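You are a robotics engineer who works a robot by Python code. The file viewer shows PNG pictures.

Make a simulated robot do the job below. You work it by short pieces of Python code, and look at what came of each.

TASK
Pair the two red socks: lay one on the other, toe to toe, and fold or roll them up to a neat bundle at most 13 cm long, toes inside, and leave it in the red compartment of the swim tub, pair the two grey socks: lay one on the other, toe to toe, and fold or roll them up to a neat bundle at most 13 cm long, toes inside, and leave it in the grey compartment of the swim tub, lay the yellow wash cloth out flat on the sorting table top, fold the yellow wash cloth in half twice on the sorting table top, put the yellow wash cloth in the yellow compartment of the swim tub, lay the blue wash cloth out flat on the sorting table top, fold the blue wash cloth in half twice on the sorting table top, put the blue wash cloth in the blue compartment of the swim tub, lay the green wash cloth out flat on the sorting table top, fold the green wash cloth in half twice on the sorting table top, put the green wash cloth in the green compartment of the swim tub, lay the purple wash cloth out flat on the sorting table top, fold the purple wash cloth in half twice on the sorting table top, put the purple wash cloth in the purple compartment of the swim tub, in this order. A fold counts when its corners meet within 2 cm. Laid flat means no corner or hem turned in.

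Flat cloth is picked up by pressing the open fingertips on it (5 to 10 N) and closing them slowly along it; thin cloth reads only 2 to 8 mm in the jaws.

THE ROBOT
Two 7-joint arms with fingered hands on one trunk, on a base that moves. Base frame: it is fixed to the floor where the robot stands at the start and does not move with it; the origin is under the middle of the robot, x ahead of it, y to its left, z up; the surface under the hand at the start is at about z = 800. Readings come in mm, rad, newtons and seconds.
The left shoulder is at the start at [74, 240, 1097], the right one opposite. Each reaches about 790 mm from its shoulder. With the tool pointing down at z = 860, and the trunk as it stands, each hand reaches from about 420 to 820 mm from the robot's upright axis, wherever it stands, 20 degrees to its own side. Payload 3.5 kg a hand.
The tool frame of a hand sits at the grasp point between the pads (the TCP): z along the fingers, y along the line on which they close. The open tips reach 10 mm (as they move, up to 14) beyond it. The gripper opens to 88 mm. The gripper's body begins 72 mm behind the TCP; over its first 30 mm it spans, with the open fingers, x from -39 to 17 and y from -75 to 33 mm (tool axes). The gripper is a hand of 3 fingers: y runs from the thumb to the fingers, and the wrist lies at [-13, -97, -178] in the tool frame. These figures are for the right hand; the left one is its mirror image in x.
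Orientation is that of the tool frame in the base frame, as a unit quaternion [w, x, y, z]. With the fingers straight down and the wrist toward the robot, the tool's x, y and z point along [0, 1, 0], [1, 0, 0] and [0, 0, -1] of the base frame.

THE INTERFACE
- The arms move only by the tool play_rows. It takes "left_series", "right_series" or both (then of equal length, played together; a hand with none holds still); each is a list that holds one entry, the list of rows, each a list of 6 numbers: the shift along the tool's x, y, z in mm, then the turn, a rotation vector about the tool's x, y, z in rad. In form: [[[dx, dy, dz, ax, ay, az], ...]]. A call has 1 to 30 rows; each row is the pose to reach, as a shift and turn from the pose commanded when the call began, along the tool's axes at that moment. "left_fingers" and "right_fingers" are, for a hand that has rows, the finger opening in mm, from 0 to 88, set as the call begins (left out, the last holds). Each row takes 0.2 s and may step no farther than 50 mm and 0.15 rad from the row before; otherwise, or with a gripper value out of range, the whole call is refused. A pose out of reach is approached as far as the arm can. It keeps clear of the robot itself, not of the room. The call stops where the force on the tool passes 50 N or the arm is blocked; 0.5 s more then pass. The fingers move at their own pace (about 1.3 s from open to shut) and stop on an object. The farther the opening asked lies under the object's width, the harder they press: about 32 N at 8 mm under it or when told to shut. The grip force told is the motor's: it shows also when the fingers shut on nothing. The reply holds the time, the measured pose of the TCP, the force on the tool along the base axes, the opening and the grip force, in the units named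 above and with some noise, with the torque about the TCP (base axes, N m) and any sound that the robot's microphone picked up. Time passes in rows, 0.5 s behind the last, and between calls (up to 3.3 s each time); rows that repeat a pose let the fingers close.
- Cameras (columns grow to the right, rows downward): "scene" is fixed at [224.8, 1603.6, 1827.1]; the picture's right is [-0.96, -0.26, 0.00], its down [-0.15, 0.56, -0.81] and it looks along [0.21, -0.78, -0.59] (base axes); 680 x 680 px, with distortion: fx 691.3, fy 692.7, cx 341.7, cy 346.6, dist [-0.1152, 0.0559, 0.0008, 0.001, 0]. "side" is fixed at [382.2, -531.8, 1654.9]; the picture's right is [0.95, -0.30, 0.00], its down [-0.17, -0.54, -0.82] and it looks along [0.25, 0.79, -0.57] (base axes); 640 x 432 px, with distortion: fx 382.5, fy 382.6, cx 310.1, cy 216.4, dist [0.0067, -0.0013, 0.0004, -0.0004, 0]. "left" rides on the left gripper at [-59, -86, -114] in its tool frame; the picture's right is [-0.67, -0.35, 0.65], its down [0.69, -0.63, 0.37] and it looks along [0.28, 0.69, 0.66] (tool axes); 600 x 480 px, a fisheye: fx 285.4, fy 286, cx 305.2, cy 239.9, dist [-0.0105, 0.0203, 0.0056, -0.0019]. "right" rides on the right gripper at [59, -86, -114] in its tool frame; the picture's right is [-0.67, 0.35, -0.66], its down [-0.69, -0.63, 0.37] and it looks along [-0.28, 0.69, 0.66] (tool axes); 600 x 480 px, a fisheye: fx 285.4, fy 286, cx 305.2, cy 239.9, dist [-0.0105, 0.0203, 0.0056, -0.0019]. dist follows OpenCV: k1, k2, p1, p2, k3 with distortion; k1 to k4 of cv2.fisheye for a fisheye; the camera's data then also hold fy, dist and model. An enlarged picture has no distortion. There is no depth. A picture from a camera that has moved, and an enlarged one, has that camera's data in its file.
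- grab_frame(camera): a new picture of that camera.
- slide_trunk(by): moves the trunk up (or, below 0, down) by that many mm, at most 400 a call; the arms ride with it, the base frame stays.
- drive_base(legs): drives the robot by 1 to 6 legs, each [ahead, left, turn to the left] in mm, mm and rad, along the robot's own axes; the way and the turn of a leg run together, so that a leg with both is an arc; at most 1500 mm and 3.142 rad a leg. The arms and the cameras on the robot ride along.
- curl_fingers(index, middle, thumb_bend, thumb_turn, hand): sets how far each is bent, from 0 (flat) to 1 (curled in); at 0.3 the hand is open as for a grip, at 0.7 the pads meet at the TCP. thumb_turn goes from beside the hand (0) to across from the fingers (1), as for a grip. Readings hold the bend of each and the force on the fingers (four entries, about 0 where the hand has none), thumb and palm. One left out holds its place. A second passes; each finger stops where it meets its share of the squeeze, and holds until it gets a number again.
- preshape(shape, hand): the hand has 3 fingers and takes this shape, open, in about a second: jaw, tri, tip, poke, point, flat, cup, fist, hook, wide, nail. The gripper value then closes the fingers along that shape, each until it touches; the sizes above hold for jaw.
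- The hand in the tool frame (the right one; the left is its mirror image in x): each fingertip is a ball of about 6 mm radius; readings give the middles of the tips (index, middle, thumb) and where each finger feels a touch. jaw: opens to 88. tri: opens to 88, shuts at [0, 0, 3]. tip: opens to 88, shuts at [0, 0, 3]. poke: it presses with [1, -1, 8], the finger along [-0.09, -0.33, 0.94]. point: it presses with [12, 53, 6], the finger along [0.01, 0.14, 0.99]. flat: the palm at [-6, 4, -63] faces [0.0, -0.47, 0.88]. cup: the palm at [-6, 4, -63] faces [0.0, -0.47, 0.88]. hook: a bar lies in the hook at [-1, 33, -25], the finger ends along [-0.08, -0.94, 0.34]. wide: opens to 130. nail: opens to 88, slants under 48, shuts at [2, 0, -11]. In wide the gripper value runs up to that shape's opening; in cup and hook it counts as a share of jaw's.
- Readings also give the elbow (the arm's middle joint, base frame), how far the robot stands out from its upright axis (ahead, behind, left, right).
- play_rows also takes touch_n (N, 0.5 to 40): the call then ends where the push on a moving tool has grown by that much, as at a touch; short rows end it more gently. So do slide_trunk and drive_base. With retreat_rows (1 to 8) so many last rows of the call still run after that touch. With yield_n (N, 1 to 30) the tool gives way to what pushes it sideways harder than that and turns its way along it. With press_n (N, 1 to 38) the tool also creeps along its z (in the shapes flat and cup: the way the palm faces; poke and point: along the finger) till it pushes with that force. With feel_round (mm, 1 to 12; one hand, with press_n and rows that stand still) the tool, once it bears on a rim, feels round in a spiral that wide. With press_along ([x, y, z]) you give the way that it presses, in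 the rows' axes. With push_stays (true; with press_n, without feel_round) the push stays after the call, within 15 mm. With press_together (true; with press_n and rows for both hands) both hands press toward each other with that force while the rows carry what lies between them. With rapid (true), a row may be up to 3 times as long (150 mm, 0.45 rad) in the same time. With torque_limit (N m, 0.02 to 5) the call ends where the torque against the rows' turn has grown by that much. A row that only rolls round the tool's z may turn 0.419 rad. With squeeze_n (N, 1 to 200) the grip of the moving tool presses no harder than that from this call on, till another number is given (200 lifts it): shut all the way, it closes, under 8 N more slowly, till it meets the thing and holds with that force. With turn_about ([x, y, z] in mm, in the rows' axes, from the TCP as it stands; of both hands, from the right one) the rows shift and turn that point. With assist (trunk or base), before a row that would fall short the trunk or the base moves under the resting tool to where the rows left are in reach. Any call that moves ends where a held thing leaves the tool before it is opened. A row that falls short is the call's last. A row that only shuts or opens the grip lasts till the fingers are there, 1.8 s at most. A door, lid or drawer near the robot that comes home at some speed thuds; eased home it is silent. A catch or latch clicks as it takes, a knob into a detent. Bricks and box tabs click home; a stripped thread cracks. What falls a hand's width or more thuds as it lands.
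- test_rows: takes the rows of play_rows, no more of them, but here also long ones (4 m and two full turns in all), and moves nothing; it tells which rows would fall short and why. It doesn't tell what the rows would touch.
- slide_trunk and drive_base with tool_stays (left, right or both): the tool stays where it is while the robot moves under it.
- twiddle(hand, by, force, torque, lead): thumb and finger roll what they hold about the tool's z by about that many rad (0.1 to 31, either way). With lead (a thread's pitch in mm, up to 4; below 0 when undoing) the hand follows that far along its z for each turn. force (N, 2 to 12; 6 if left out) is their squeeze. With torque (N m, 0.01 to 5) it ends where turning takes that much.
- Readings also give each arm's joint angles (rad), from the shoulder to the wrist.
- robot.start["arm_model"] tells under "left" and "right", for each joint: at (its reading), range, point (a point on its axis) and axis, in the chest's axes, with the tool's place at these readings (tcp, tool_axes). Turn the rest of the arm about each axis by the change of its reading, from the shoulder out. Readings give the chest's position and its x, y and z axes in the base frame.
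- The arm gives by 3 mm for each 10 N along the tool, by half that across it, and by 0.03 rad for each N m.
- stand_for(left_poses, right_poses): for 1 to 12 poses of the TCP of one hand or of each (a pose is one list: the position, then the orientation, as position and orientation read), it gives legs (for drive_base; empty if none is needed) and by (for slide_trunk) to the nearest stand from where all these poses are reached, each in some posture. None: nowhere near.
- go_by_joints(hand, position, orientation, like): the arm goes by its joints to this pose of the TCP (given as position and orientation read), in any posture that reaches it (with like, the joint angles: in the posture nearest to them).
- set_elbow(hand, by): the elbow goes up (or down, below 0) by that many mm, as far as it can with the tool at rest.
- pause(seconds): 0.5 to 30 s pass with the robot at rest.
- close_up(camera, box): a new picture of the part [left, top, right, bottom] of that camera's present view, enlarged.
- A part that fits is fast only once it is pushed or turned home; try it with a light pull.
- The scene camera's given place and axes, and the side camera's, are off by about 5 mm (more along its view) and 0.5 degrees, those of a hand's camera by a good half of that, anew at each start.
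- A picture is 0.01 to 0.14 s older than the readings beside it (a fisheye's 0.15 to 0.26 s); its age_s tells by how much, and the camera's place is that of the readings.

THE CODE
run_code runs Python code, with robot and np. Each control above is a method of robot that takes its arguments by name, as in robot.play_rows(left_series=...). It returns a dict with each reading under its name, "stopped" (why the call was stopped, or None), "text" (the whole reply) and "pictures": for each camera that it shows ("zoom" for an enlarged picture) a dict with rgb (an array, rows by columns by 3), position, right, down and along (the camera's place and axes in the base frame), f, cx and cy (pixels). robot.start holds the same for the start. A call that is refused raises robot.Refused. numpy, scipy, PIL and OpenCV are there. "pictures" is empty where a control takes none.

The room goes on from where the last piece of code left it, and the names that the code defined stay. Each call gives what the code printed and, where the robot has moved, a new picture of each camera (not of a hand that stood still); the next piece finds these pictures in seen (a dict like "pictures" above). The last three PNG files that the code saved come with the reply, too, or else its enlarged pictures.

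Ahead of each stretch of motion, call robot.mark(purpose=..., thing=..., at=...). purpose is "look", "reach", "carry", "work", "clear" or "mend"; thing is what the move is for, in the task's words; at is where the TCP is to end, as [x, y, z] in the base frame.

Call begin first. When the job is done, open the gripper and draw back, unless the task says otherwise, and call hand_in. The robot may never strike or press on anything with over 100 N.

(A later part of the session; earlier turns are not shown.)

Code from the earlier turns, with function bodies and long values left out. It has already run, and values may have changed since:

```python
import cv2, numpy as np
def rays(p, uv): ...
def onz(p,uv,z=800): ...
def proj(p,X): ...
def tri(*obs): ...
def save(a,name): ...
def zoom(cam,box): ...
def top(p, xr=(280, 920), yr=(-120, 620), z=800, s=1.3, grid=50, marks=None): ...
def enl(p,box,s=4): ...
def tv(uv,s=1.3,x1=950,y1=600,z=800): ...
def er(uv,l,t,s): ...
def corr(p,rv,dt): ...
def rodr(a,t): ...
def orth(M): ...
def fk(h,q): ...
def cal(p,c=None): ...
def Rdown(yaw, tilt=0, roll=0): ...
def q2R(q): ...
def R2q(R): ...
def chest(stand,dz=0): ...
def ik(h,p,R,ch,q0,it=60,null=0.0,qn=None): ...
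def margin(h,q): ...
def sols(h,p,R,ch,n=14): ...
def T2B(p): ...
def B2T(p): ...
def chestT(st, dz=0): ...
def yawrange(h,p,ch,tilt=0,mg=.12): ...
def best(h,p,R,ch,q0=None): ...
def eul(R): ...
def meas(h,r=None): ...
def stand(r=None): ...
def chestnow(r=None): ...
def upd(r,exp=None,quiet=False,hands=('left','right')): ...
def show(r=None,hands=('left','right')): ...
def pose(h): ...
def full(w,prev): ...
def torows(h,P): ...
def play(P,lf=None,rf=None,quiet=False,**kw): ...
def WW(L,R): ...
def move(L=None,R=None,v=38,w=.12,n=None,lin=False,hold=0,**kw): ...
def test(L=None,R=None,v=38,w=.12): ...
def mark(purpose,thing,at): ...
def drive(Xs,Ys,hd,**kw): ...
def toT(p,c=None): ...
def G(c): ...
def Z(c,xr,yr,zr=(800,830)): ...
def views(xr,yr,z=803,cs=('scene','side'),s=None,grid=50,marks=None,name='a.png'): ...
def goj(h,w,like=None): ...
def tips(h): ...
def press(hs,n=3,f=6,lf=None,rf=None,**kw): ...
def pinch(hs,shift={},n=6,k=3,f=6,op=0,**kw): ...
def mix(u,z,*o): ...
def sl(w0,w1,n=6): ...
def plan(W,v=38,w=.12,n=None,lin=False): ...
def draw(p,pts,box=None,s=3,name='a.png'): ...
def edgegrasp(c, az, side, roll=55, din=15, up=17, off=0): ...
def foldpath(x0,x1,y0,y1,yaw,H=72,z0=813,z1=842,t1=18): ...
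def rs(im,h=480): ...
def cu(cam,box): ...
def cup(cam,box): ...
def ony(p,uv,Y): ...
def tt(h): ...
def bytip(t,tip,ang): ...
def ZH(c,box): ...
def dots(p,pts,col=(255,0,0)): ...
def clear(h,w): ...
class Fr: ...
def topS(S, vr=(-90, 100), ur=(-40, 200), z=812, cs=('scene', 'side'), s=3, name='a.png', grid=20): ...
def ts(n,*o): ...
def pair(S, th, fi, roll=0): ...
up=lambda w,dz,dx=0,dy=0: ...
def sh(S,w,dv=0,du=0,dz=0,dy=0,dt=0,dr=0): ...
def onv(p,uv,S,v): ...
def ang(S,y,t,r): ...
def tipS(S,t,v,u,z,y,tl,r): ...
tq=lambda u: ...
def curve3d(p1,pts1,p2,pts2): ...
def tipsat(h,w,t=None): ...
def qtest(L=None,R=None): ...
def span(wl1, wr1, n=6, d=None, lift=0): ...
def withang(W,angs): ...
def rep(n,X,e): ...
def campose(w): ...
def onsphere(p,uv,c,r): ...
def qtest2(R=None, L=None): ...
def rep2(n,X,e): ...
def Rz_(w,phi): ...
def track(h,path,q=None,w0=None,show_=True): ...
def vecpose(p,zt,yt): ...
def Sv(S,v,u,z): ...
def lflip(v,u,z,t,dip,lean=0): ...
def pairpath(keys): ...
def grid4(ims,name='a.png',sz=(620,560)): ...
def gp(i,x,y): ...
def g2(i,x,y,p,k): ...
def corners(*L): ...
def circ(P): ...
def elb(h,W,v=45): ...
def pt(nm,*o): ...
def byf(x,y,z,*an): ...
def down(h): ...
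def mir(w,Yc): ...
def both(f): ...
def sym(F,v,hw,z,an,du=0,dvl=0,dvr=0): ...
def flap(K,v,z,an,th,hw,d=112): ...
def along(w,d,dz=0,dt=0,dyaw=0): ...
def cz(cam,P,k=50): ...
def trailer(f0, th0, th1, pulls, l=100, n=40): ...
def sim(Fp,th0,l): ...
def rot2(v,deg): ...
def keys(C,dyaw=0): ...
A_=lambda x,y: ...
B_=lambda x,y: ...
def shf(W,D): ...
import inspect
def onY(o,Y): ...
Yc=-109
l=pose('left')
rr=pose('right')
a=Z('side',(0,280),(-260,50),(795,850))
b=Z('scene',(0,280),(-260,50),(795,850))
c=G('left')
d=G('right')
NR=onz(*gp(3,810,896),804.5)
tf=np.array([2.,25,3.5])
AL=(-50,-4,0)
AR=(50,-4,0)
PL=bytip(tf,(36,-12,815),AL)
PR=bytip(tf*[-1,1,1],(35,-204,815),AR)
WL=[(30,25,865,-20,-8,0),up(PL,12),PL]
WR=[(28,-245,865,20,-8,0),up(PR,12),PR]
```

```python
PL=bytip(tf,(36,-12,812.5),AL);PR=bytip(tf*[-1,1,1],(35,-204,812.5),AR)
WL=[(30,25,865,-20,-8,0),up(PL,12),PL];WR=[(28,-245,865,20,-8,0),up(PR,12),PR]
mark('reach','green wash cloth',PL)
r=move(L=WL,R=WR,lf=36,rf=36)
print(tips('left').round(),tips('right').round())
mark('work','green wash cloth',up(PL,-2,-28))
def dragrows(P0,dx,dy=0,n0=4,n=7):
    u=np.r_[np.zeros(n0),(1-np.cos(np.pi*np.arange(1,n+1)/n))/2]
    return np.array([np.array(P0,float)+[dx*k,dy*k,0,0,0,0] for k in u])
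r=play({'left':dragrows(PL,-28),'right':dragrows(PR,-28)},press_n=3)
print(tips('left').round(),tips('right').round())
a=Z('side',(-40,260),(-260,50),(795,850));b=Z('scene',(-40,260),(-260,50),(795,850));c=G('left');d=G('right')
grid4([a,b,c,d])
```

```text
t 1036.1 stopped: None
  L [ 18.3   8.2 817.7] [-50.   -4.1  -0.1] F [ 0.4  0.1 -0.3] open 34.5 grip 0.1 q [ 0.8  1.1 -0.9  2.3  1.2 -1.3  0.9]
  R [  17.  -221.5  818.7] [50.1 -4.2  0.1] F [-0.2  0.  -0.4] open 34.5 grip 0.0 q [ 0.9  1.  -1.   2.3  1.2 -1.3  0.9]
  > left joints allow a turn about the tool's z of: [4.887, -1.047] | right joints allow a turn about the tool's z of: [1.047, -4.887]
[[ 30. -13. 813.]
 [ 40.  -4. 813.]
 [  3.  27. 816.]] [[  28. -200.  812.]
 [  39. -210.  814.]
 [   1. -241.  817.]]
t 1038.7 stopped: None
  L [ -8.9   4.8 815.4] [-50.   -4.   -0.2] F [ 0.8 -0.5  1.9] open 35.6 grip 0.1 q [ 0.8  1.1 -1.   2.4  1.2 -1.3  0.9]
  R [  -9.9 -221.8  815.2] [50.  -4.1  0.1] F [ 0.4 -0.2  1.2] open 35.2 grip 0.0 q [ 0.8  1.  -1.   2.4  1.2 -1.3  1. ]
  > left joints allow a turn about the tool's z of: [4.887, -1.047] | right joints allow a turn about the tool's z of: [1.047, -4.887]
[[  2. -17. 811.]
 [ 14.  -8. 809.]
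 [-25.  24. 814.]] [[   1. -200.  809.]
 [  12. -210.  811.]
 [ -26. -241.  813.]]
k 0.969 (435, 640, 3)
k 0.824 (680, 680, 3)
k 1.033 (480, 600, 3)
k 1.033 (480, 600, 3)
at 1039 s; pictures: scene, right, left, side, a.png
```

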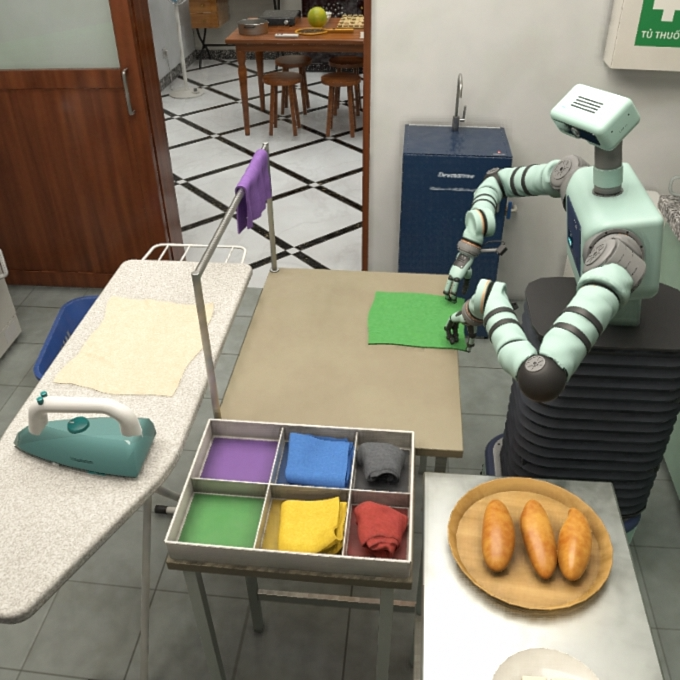

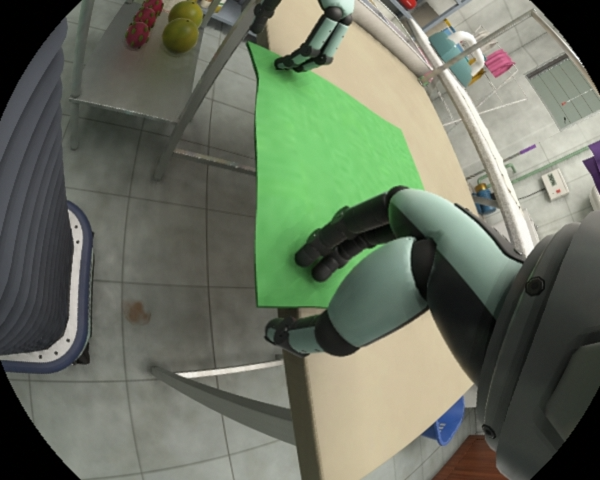

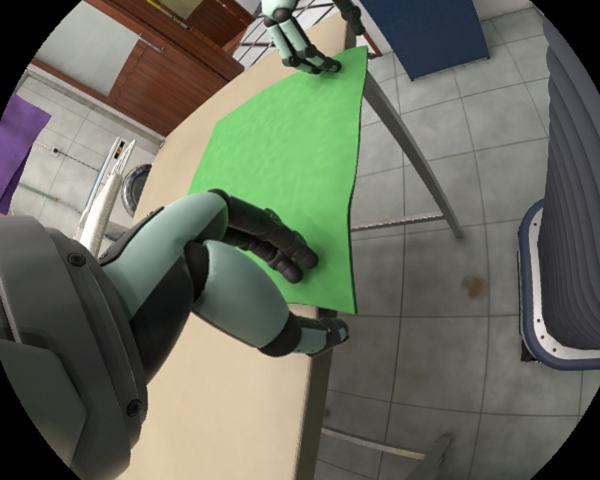

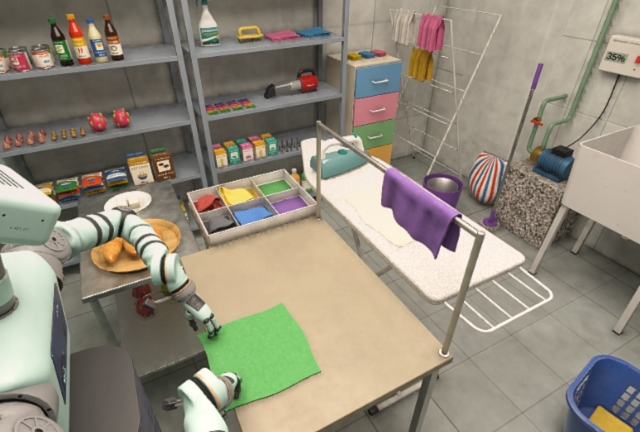

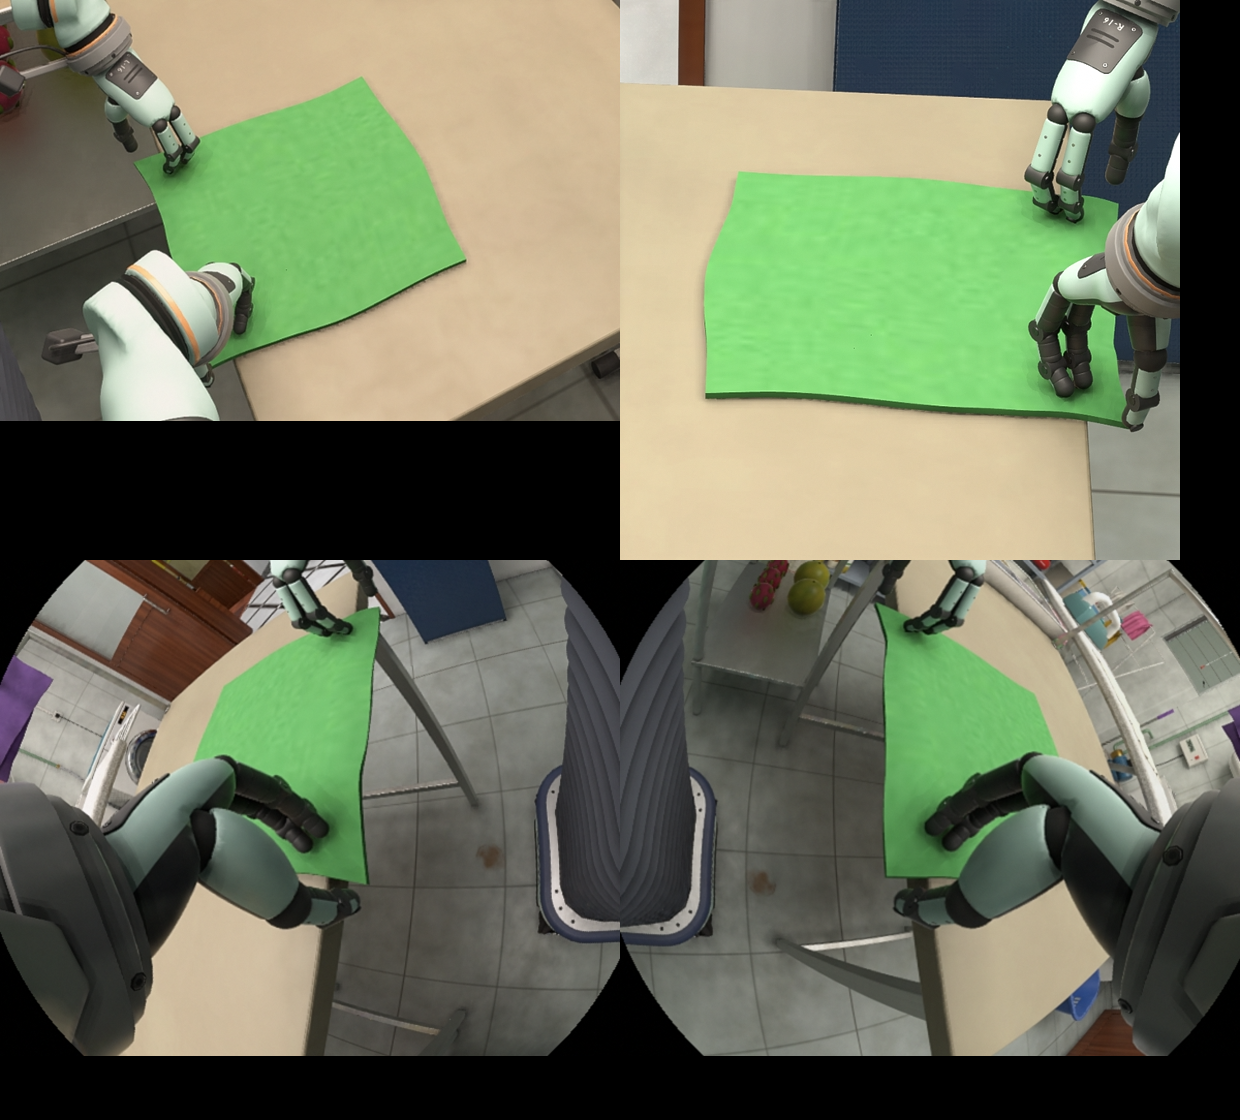

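```python
FL=pt('FL',gp(0,362,77),gp(1,706,393))
FR=pt('FR',gp(0,466,260),gp(1,738,172))
NL=pt('NL',gp(0,134,161),gp(2,366,883),gp(3,876,604))
NR=pt('NR',gp(1,1118,203),gp(2,378,607),gp(3,887,877))
print(pose('left'),pose('right'))
t50=np.array([[-5,31,3.5],[9,31,3.5],[0,-31,3]])
GL=(-13,-12,803,-77,38,0)
print((t50@Rdown(*GL[3:]).T+GL[:3]).round(),clear('left',GL))
```

```text
FL [222.   7. 803.] [0.0, 0.0]
FR [ 217. -240.  803.] [0.5, 0.5]
NL [-27.  15. 798.] [1.3, 1.3, 1.2]
NR [ -29. -226.  801.] [1.9, 2.0, 0.3]
[ -8.9   4.8 815.4 -50.   -4.    0. ] [  -9.9 -221.8  815.2   50.    -4.     0. ]
[[-12. -39. 819.]
 [  2. -36. 819.]
 [-18.  10. 782.]] ('body low', array([  1.7,  97.6, 813.6]), 'wrist', array([-42.2, 172.2, 883.5]), 'cam', array([-101.5,  109.1,  839.9]))
at 1039 s; pictures: none, as the robot has not moved
```

```python
def tp(h,w,op):
    s_=1 if h=='left' else -1;k=op/2+6.5
    return np.array([[-5*s_,k,3.5],[9*s_,k,3.5],[0,-k,3]])@Rdown(*w[3:]).T+np.array(w[:3])
GL=(-13,-9,803,-77,38,0)
WL=[(-11,6,817,-58,8,0),(-14,5,806,-72,30,0),GL]
P=plan({'left':WL},v=20)['left']
for w in P: print(w.round(),tp('left',w,50).round().tolist())
print(qtest2(L=WL));elb('left',WL);
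```

```text
[ -9.   5. 816. -51.  -2.   0.] [[6.0, -23.0, 811.0], [17.0, -14.0, 811.0], [-29.0, 30.0, 814.0]]
[-10.   6. 817. -55.   3.   0.] [[4.0, -23.0, 815.0], [16.0, -15.0, 815.0], [-28.0, 31.0, 812.0]]
[-11.   6. 817. -58.   9.   0.] [[1.0, -24.0, 818.0], [13.0, -16.0, 818.0], [-27.0, 32.0, 809.0]]
[-12.   6. 815. -62.  14.   0.] [[-2.0, -24.0, 820.0], [11.0, -18.0, 820.0], [-26.0, 32.0, 805.0]]
[-13.   6. 812. -66.  20.   0.] [[-5.0, -24.0, 819.0], [8.0, -19.0, 819.0], [-25.0, 32.0, 798.0]]
[-14.   5. 808. -69.  26.   0.] [[-8.0, -24.0, 819.0], [5.0, -19.0, 819.0], [-23.0, 31.0, 792.0]]
[-14.   4. 805. -73.  32.   0.] [[-10.0, -25.0, 819.0], [3.0, -21.0, 819.0], [-21.0, 28.0, 786.0]]
[-13.  -5. 804. -76.  36.   0.] [[-11.0, -33.0, 819.0], [2.0, -29.0, 819.0], [-19.0, 18.0, 783.0]]
[-13.  -9. 803. -77.  38.   0.] [[-12.0, -36.0, 820.0], [2.0, -33.0, 820.0], [-18.0, 13.0, 781.0]]
every row is in reach
left elbow lowest [-293.  315.  875.    0.] end [-293.  315.  875.    0.] maxerr 0.0 q [ 0.1  0.7 -0.3  2.1  2.  -1.  -0.9]
at 1039 s; pictures: scene, side
```

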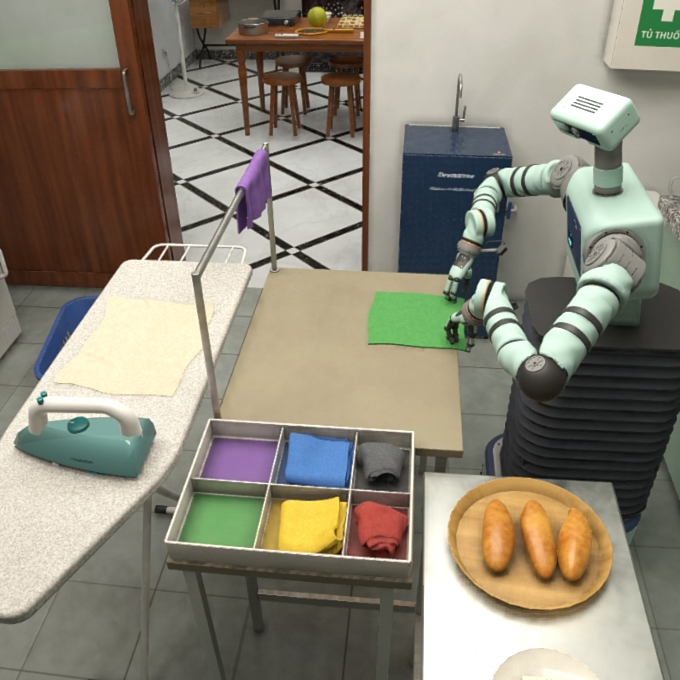

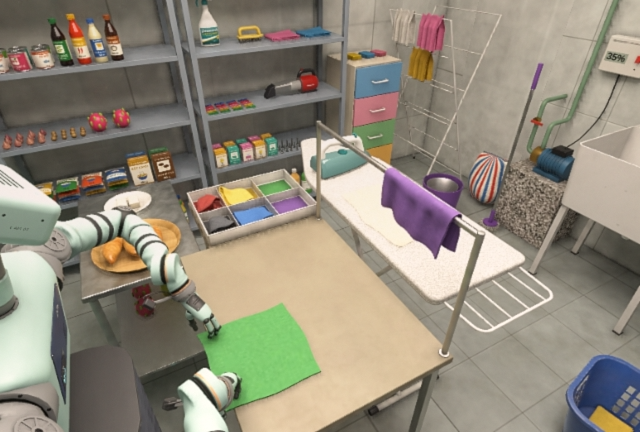

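```python
mark('reach','green wash cloth',GL)
r=play({'left':P[:3]},quiet=True)
r=play({'left':P[3:]},lf=50)
print(tips('left').round())
a=Z('side',(-60,60),(-60,50),(780,830));b=Z('scene',(-60,60),(-60,50),(780,830));c=cz('left',(-15,-5,800),80);d=cz('right',(-15,-5,800),50)
grid4([a,b,c,d])
```

```text
t 1041.7 stopped: None
  L [-13.1 -12.1 802. ] [-77.4  37.9   0.1] F [ 0.4 -0.7 -0.6] open 48.4 grip 0.1 q [ 1.2  1.3 -1.8  2.1  0.8  0.5 -0.1]
  > left joints allow a turn about the tool's z of: [2.793, -3.316]
[[-12. -38. 818.]
 [  2. -37. 818.]
 [-18.  11. 781.]]
k 0.969 (435, 640, 3)
k 0.824 (680, 680, 3)
k 0.933 (600, 600, 3)
k 0.933 (600, 600, 3)
at 1042 s; pictures: scene, left, side, a.png
```

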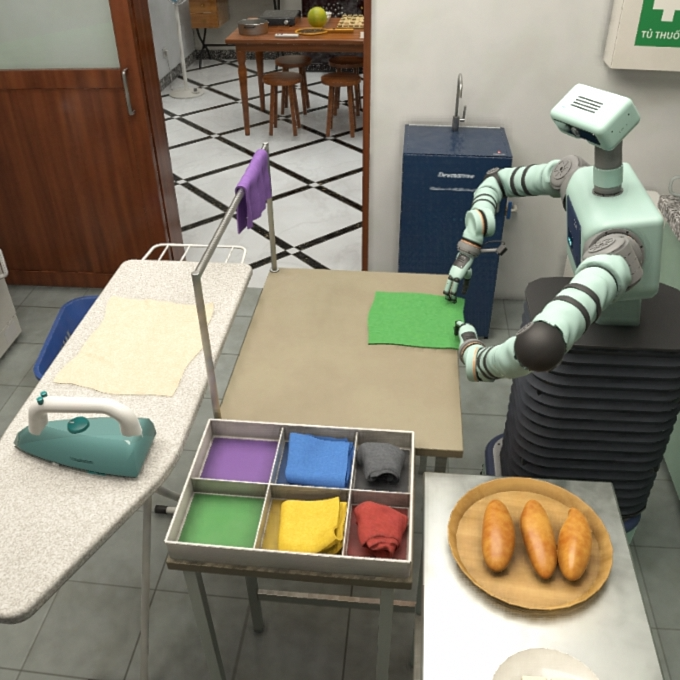

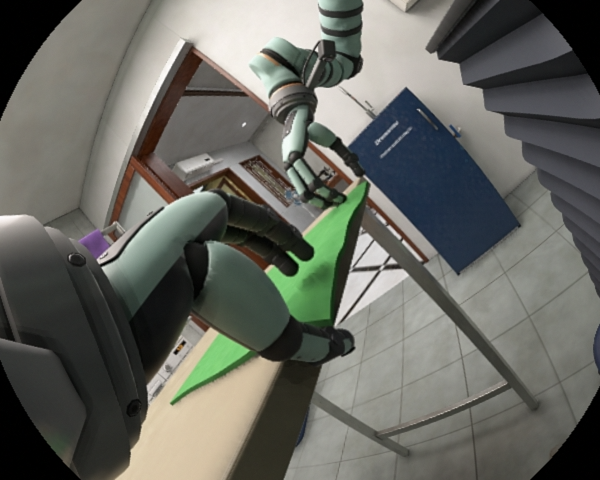

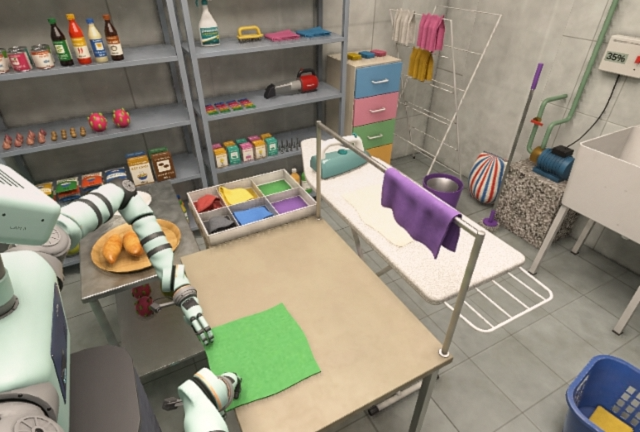

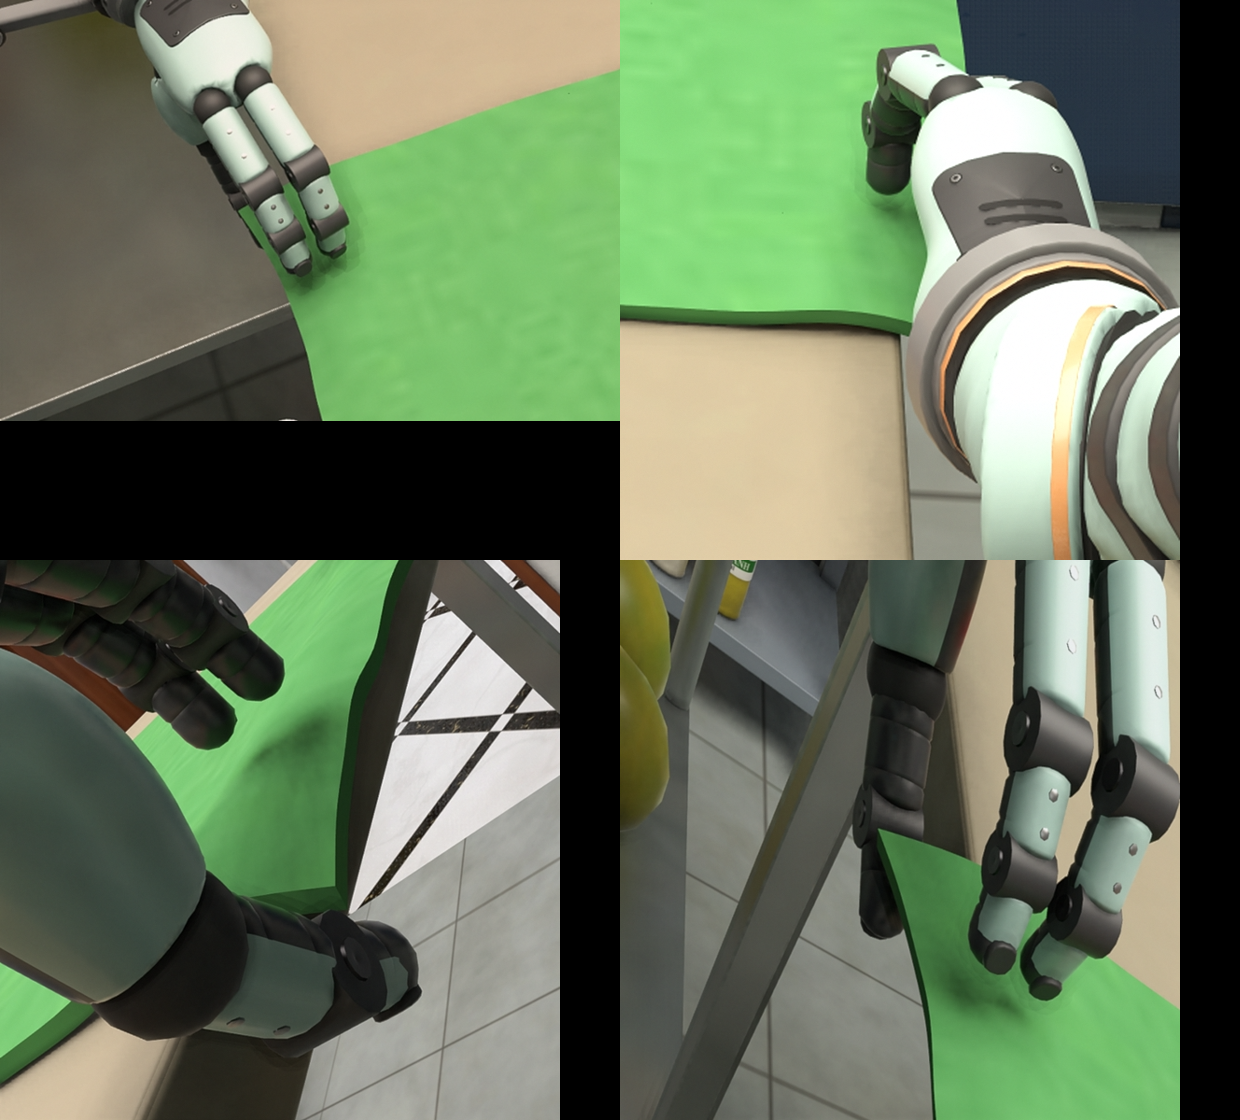

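```python
r=move(L=[(-10,-10,815,-77,38,0)],n=4,lin=True,lf=0,hold=1)
GR=(-13,-203,803,77,38,0)
WR=[(-12,-222,817,58,8,0),(-15,-220,806,72,30,0),GR]
P=plan({'right':WR},v=20)['right']
for w in P: print(w.round(),tp('right',w,50).round().tolist())
print(qtest2(R=WR))
a=Z('side',(-60,60),(-60,50),(780,830));b=Z('scene',(-60,60),(-260,-150),(780,830));c=cz('left',(-15,-5,810),80);d=cz('right',(-15,-5,810),50)
grid4([a,b,c,d])
```

```text
t 1043.2 stopped: None
  L [ -8.9  -9.1 816.2] [-77.3  37.8   0. ] F [-0.4  0.1  0.2] open 12.9 grip 0.1 q [ 1.2  1.3 -1.8  2.1  0.8  0.5 -0.1]
  > left joints allow a turn about the tool's z of: [2.967, -0.349]
[ -10. -222.  816.   51.   -2.    0.] [[5.0, -194.0, 811.0], [16.0, -203.0, 811.0], [-30.0, -247.0, 814.0]]
[ -11. -222.  817.   55.    3.    0.] [[3.0, -193.0, 815.0], [15.0, -201.0, 815.0], [-29.0, -247.0, 812.0]]
[ -12. -222.  817.   58.    9.    0.] [[0.0, -192.0, 818.0], [12.0, -200.0, 818.0], [-28.0, -248.0, 809.0]]
[ -13. -222.  815.   62.   14.    0.] [[-3.0, -192.0, 820.0], [10.0, -198.0, 820.0], [-27.0, -248.0, 805.0]]
[ -14. -221.  812.   66.   20.    0.] [[-6.0, -191.0, 819.0], [7.0, -197.0, 819.0], [-26.0, -248.0, 798.0]]
[ -15. -221.  808.   69.   26.    0.] [[-9.0, -191.0, 819.0], [4.0, -196.0, 819.0], [-24.0, -246.0, 792.0]]
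[ -15. -219.  805.   73.   32.    0.] [[-11.0, -190.0, 819.0], [2.0, -194.0, 819.0], [-22.0, -243.0, 786.0]]
[ -14. -208.  804.   76.   36.    0.] [[-12.0, -180.0, 819.0], [2.0, -183.0, 819.0], [-19.0, -231.0, 783.0]]
[ -13. -203.  803.   77.   38.    0.] [[-12.0, -176.0, 820.0], [2.0, -179.0, 820.0], [-18.0, -225.0, 781.0]]
every row is in reach
k 0.969 (435, 640, 3)
k 0.824 (680, 680, 3)
k 0.933 (600, 600, 3)
k 0.933 (600, 600, 3)
at 1044 s; pictures: scene, left, side, a.png
```

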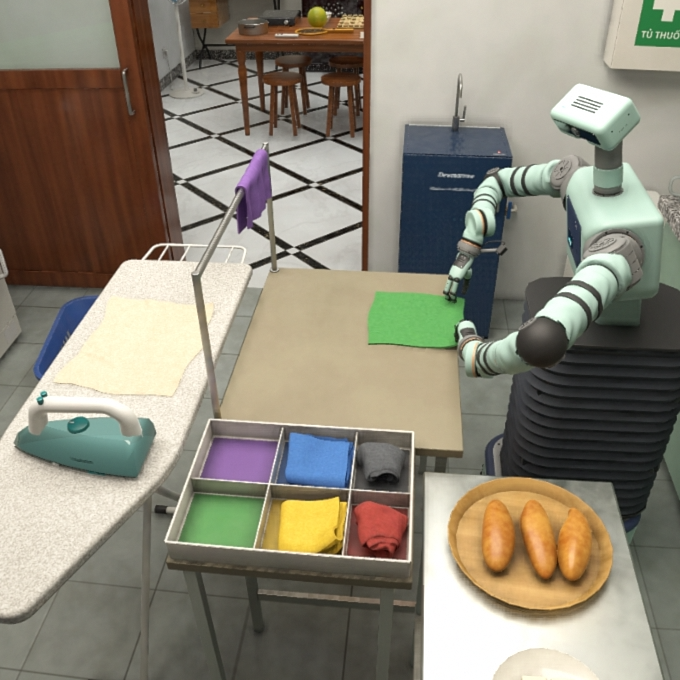

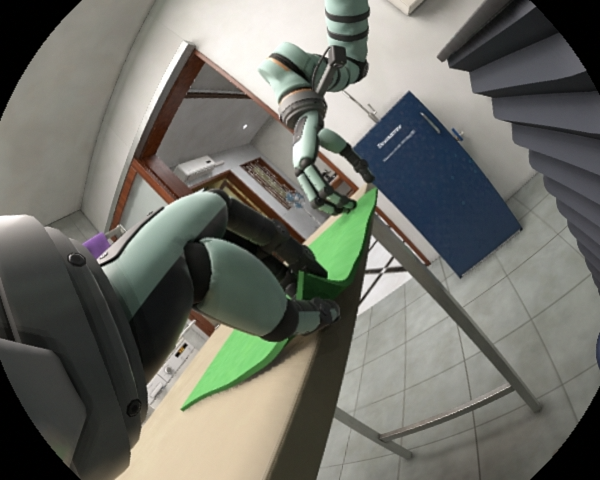

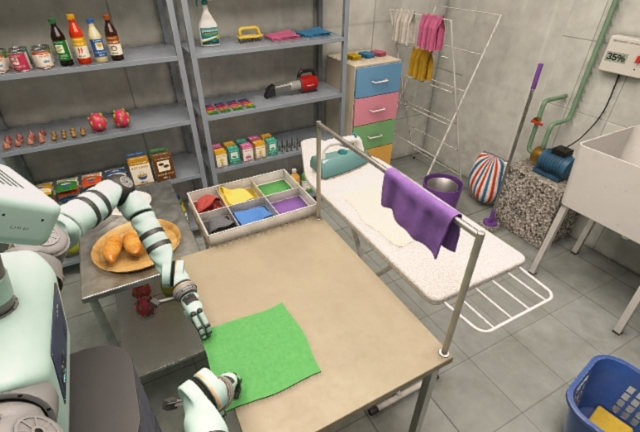

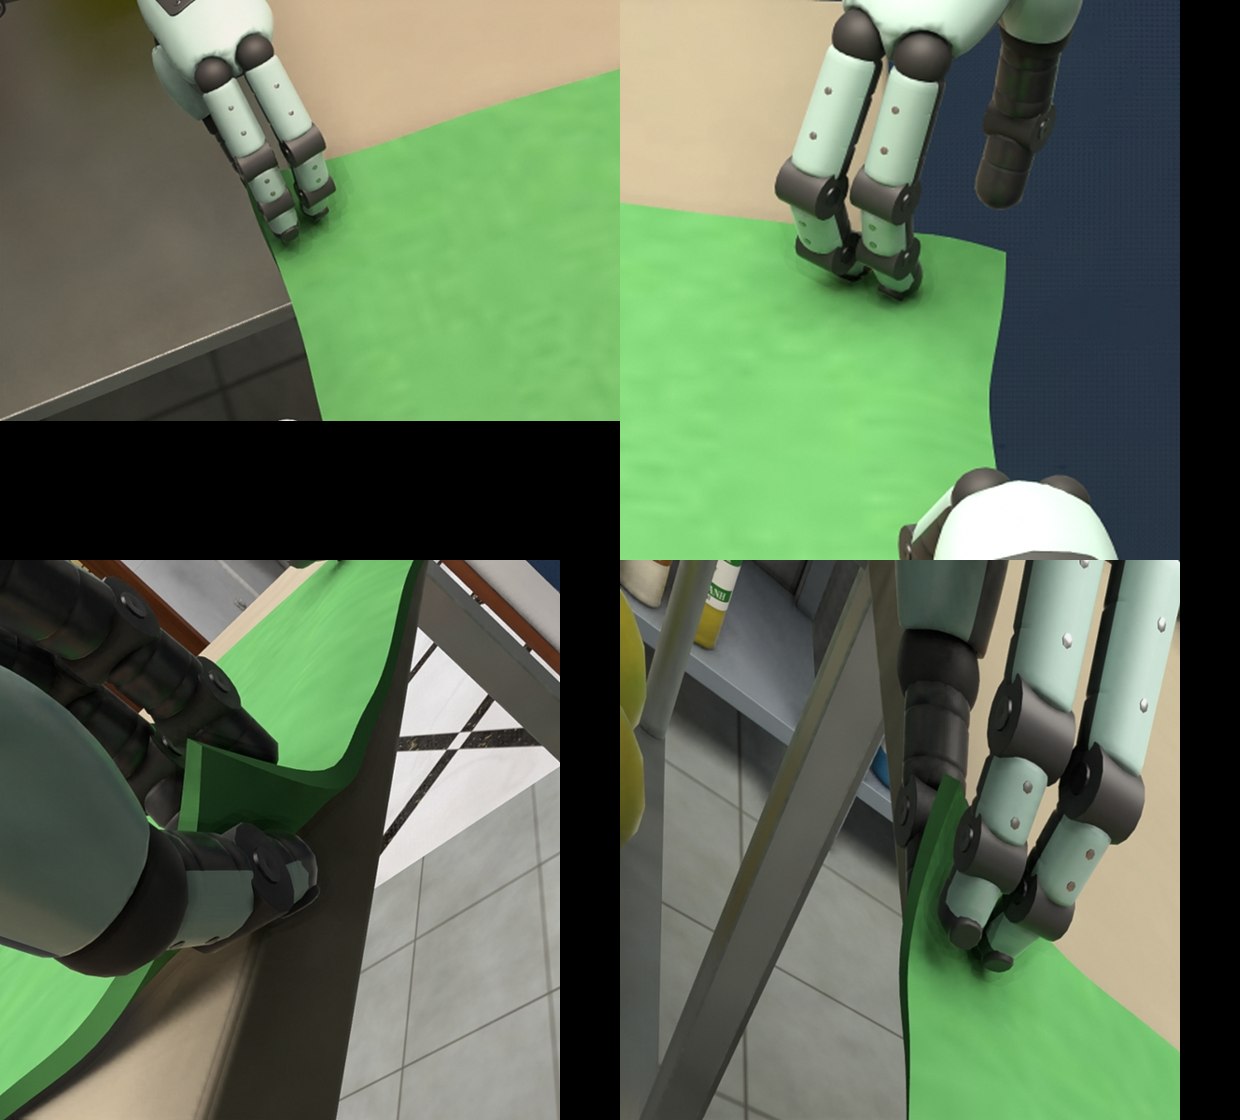

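```python
mark('reach','green wash cloth',GR)
r=play({'right':P[:3]},quiet=True)
r=play({'right':P[3:]},rf=50)
show()
print(tips('right').round())
a=Z('side',(-60,60),(-260,-150),(780,830));b=Z('scene',(-60,60),(-260,-150),(780,830));c=cz('left',(-15,-205,800),50);d=cz('right',(-15,-205,800),80)
grid4([a,b,c,d])
```

```text
t 1047.1 stopped: None
  R [ -11.  -201.8  802.4] [77.1 37.8  0.2] F [ 0.5 -0.6  0.7] open 50.3 grip 0.0 q [ 1.2  1.2 -1.8  2.1  0.8  0.5 -0.1]
  > right joints allow a turn about the tool's z of: [0.175, -2.967]
t 1047.1 stopped: None
  L [ -9.   -9.3 816.5] [-77.3  37.8   0. ] F [-0.5  0.1  1.6] open 0.0 grip 32.0 q [ 1.2  1.3 -1.8  2.1  0.8  0.5 -0.1]
  R [ -11.  -201.8  802.4] [77.1 37.8  0.2] F [ 0.5 -0.6  0.7] open 50.3 grip 0.0 q [ 1.2  1.2 -1.8  2.1  0.8  0.5 -0.1]
  > right joints allow a turn about the tool's z of: [0.175, -2.967]
[[ -10. -175.  818.]
 [   5. -179.  819.]
 [ -16. -225.  781.]]
k 0.969 (435, 640, 3)
k 0.824 (680, 680, 3)
k 0.933 (600, 600, 3)
k 0.933 (600, 600, 3)
at 1047 s; pictures: scene, right, side, a.png
```

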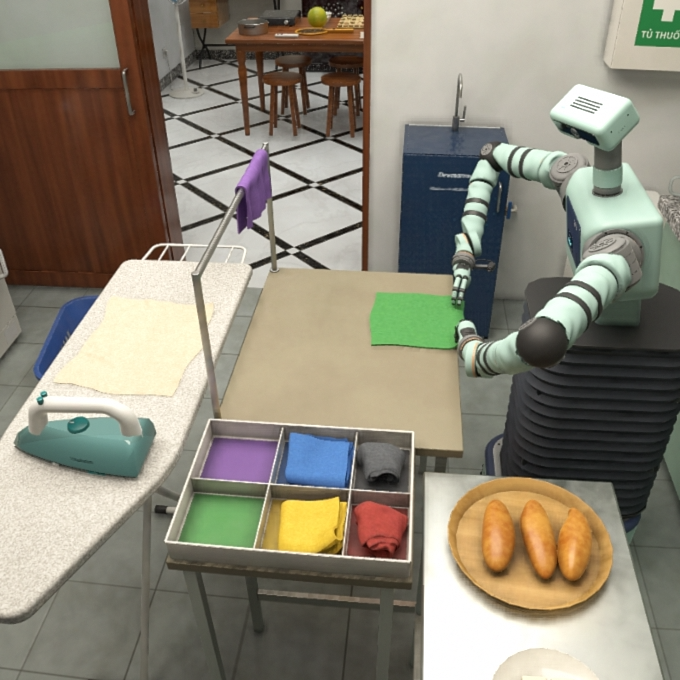

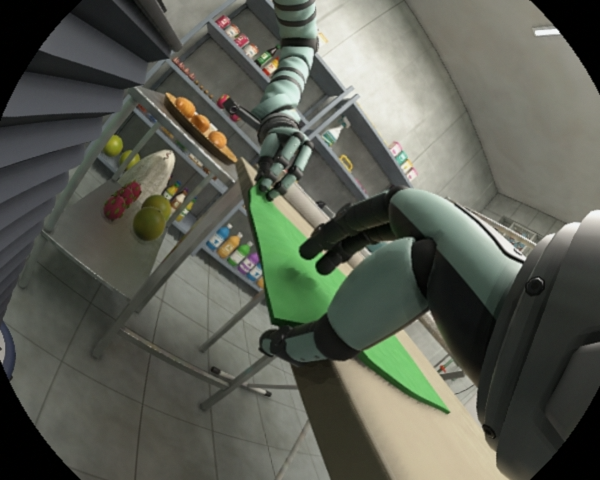

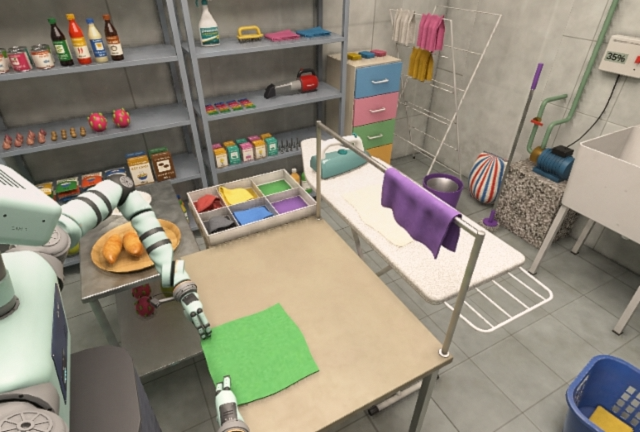

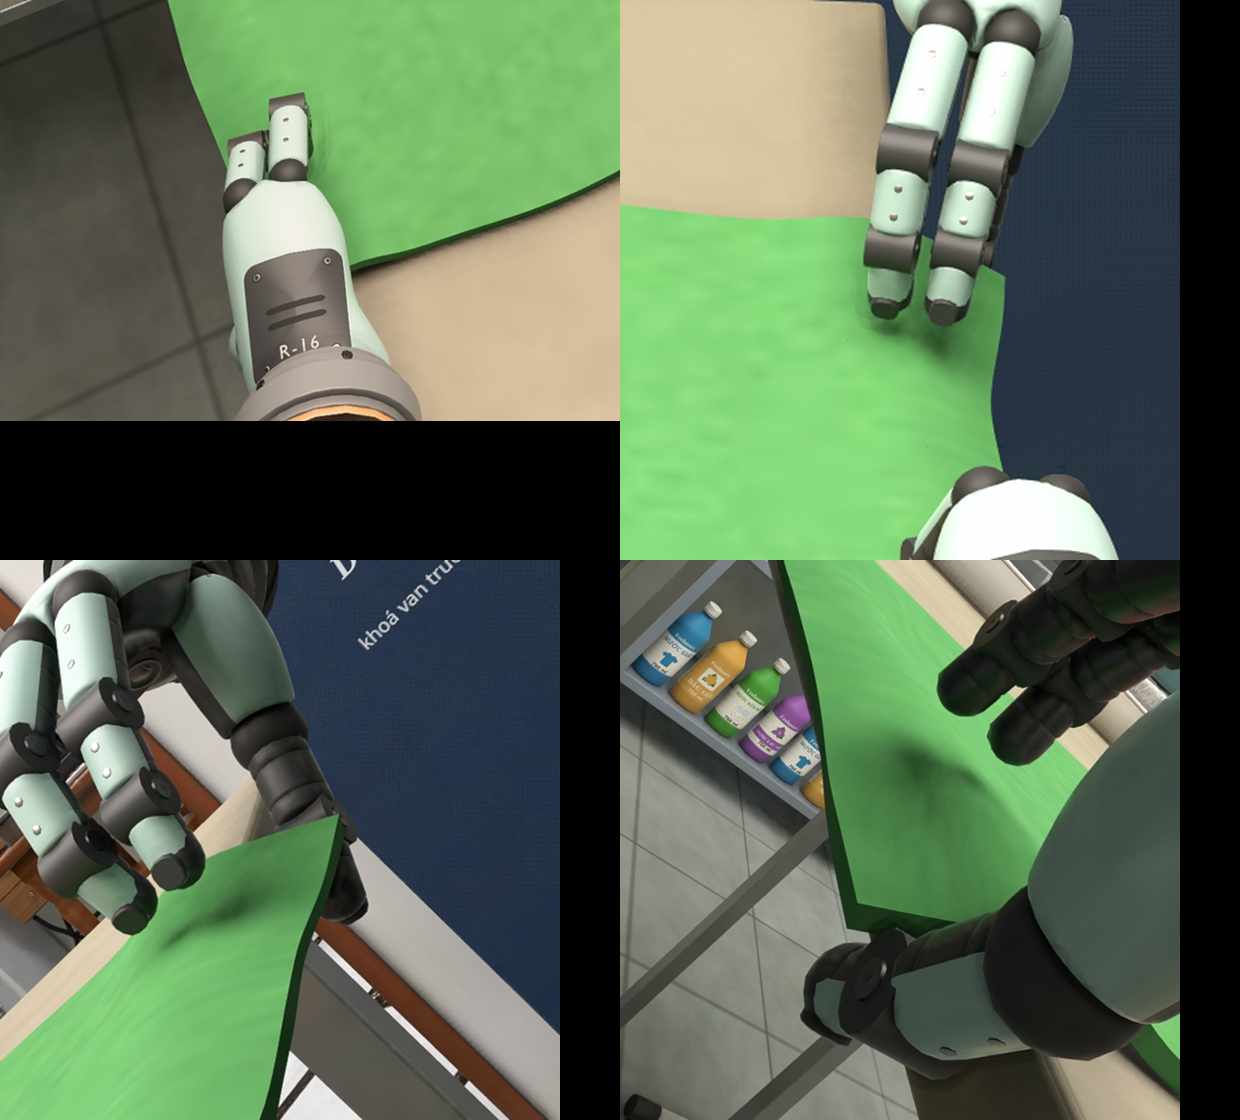

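```python
r=move(R=[(-11,-203,815,77,38,0)],n=4,lin=True,rf=0,hold=3)
a=Z('side',(-40,260),(-260,50),(795,850));b=Z('scene',(-40,260),(-260,50),(795,850));c=cz('left',(-15,-205,815),50);d=cz('right',(-15,-205,815),80)
grid4([a,b,c,d])
```

```text
t 1048.9 stopped: None
  R [ -10.8 -204.2  815. ] [77.1 37.8  0.2] F [-0.1  0.   0.1] open 0.2 grip 0.0 q [ 1.2  1.3 -1.8  2.1  0.8  0.5 -0.1]
  > right joints allow a turn about the tool's z of: [0.175, -2.967]
k 0.969 (435, 640, 3)
k 0.824 (680, 680, 3)
k 0.933 (600, 600, 3)
k 0.933 (600, 600, 3)
at 1049 s; pictures: scene, right, side, a.png
```

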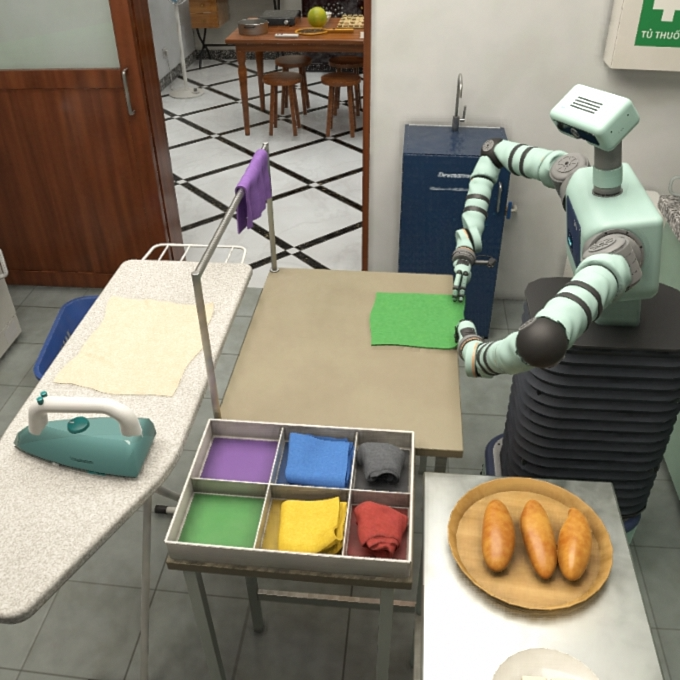

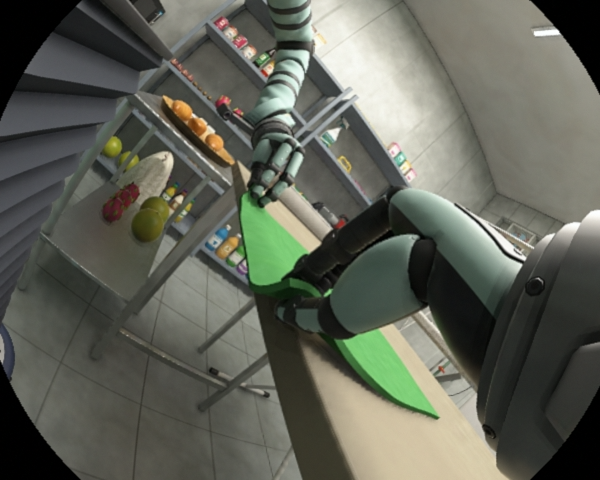

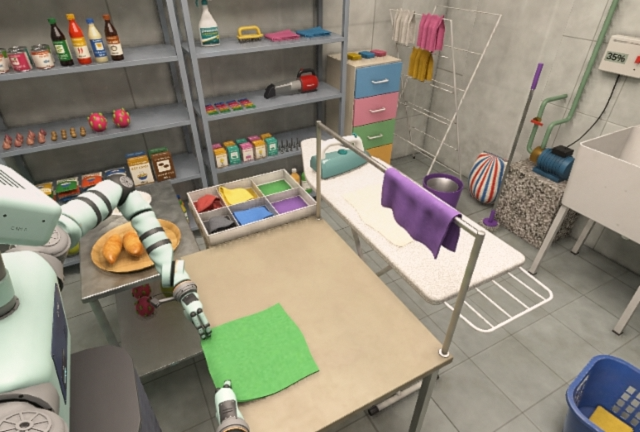

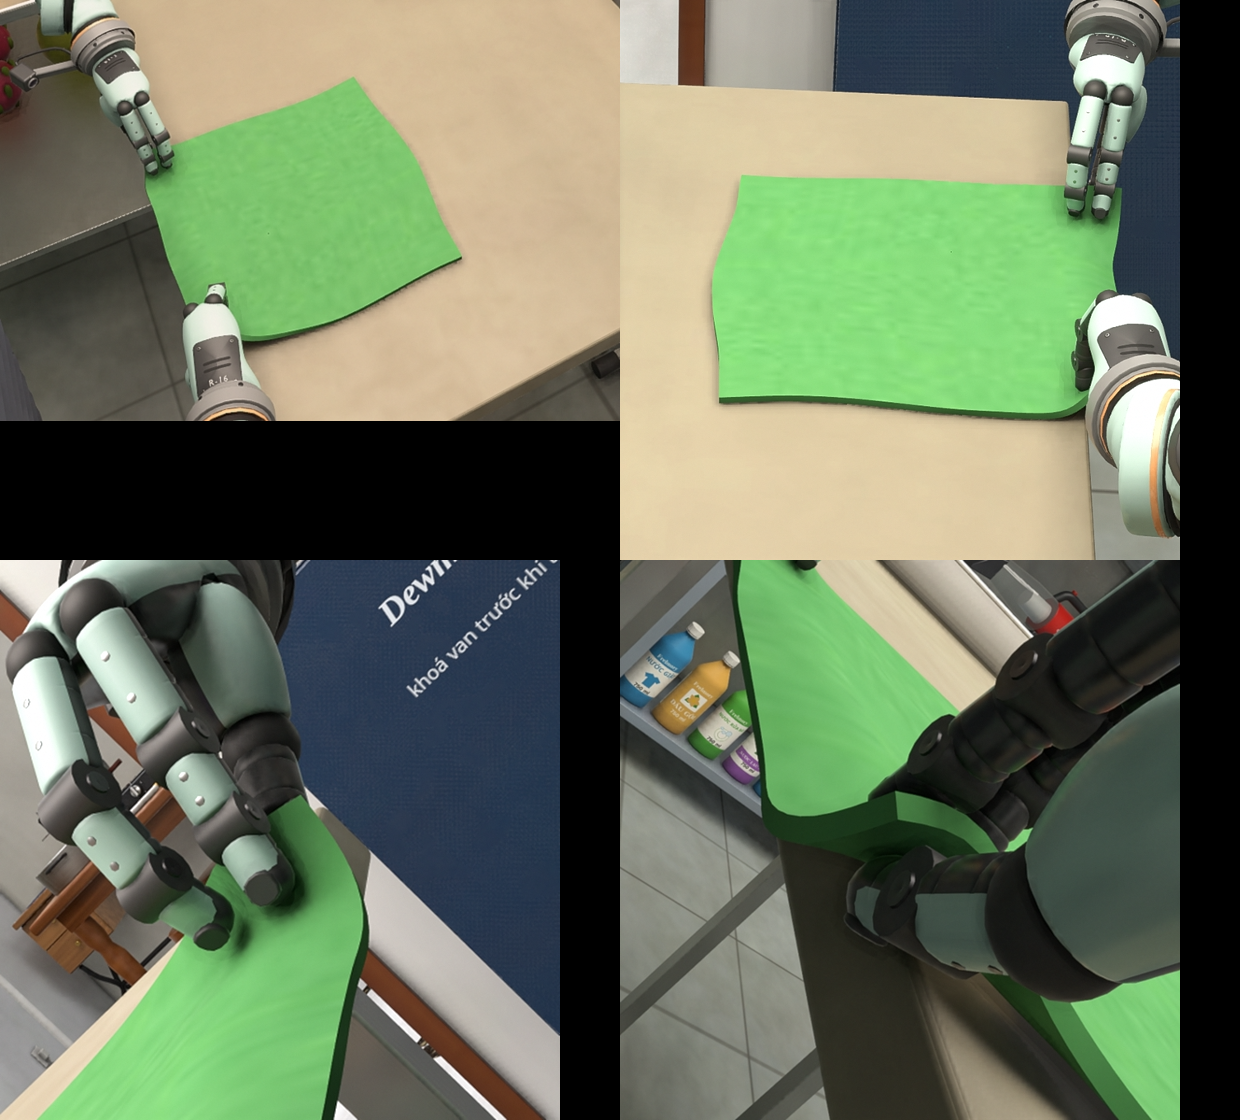

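```python
FL=pt('FL',gp(0,353,77),gp(1,719,398))
FR=pt('FR',gp(0,462,258),gp(1,742,176))
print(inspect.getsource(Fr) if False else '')
def F1(v,z,an,hw,Xc,Yc,sk=0): 
    l=(Xc+v+sk,Yc+hw,z)+tuple(an);r_=(Xc+v-sk,Yc-hw,z,-an[0],an[1],-an[2]);return l,r_
Xc=(FL[0]+FR[0])/2-117;Yf=(FL[1]+FR[1])/2;print(Xc,Yf)
KK=[(-92,848,(-66,32,-12),97,-107),(-48,885,(-38,18,-32),96,-108),(16,898,(0,0,-42),96,-110),(57,885,(25,-21,-32),96,-111),(82,862,(40,-33,-16),96,-112)]
WL,WR=zip(*[F1(v,z,an,hw,Xc,y) for v,z,an,hw,y in KK]);WL=list(WL);WR=list(WR)
print(np.round(WL));print(qtest2(L=WL,R=WR));elb('left',WL)
for w in WL: print(clear('left',w))
```

```text
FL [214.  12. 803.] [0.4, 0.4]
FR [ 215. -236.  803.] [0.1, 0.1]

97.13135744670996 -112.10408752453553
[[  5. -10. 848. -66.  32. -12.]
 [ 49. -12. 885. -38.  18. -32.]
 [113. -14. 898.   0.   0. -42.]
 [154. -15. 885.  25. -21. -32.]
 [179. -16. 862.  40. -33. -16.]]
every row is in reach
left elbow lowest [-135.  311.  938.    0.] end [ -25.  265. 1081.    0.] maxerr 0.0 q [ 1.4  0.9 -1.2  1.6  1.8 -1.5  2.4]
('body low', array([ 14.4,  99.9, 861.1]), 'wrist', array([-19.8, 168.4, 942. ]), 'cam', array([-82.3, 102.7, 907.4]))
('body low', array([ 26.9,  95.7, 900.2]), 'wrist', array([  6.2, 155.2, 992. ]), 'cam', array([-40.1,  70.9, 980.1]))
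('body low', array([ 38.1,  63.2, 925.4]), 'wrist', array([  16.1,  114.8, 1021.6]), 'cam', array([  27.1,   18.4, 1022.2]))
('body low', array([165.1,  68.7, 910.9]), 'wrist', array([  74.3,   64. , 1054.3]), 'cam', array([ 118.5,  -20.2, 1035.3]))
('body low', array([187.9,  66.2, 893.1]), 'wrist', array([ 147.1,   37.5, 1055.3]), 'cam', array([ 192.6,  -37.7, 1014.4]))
at 1049 s; pictures: scene, side
```

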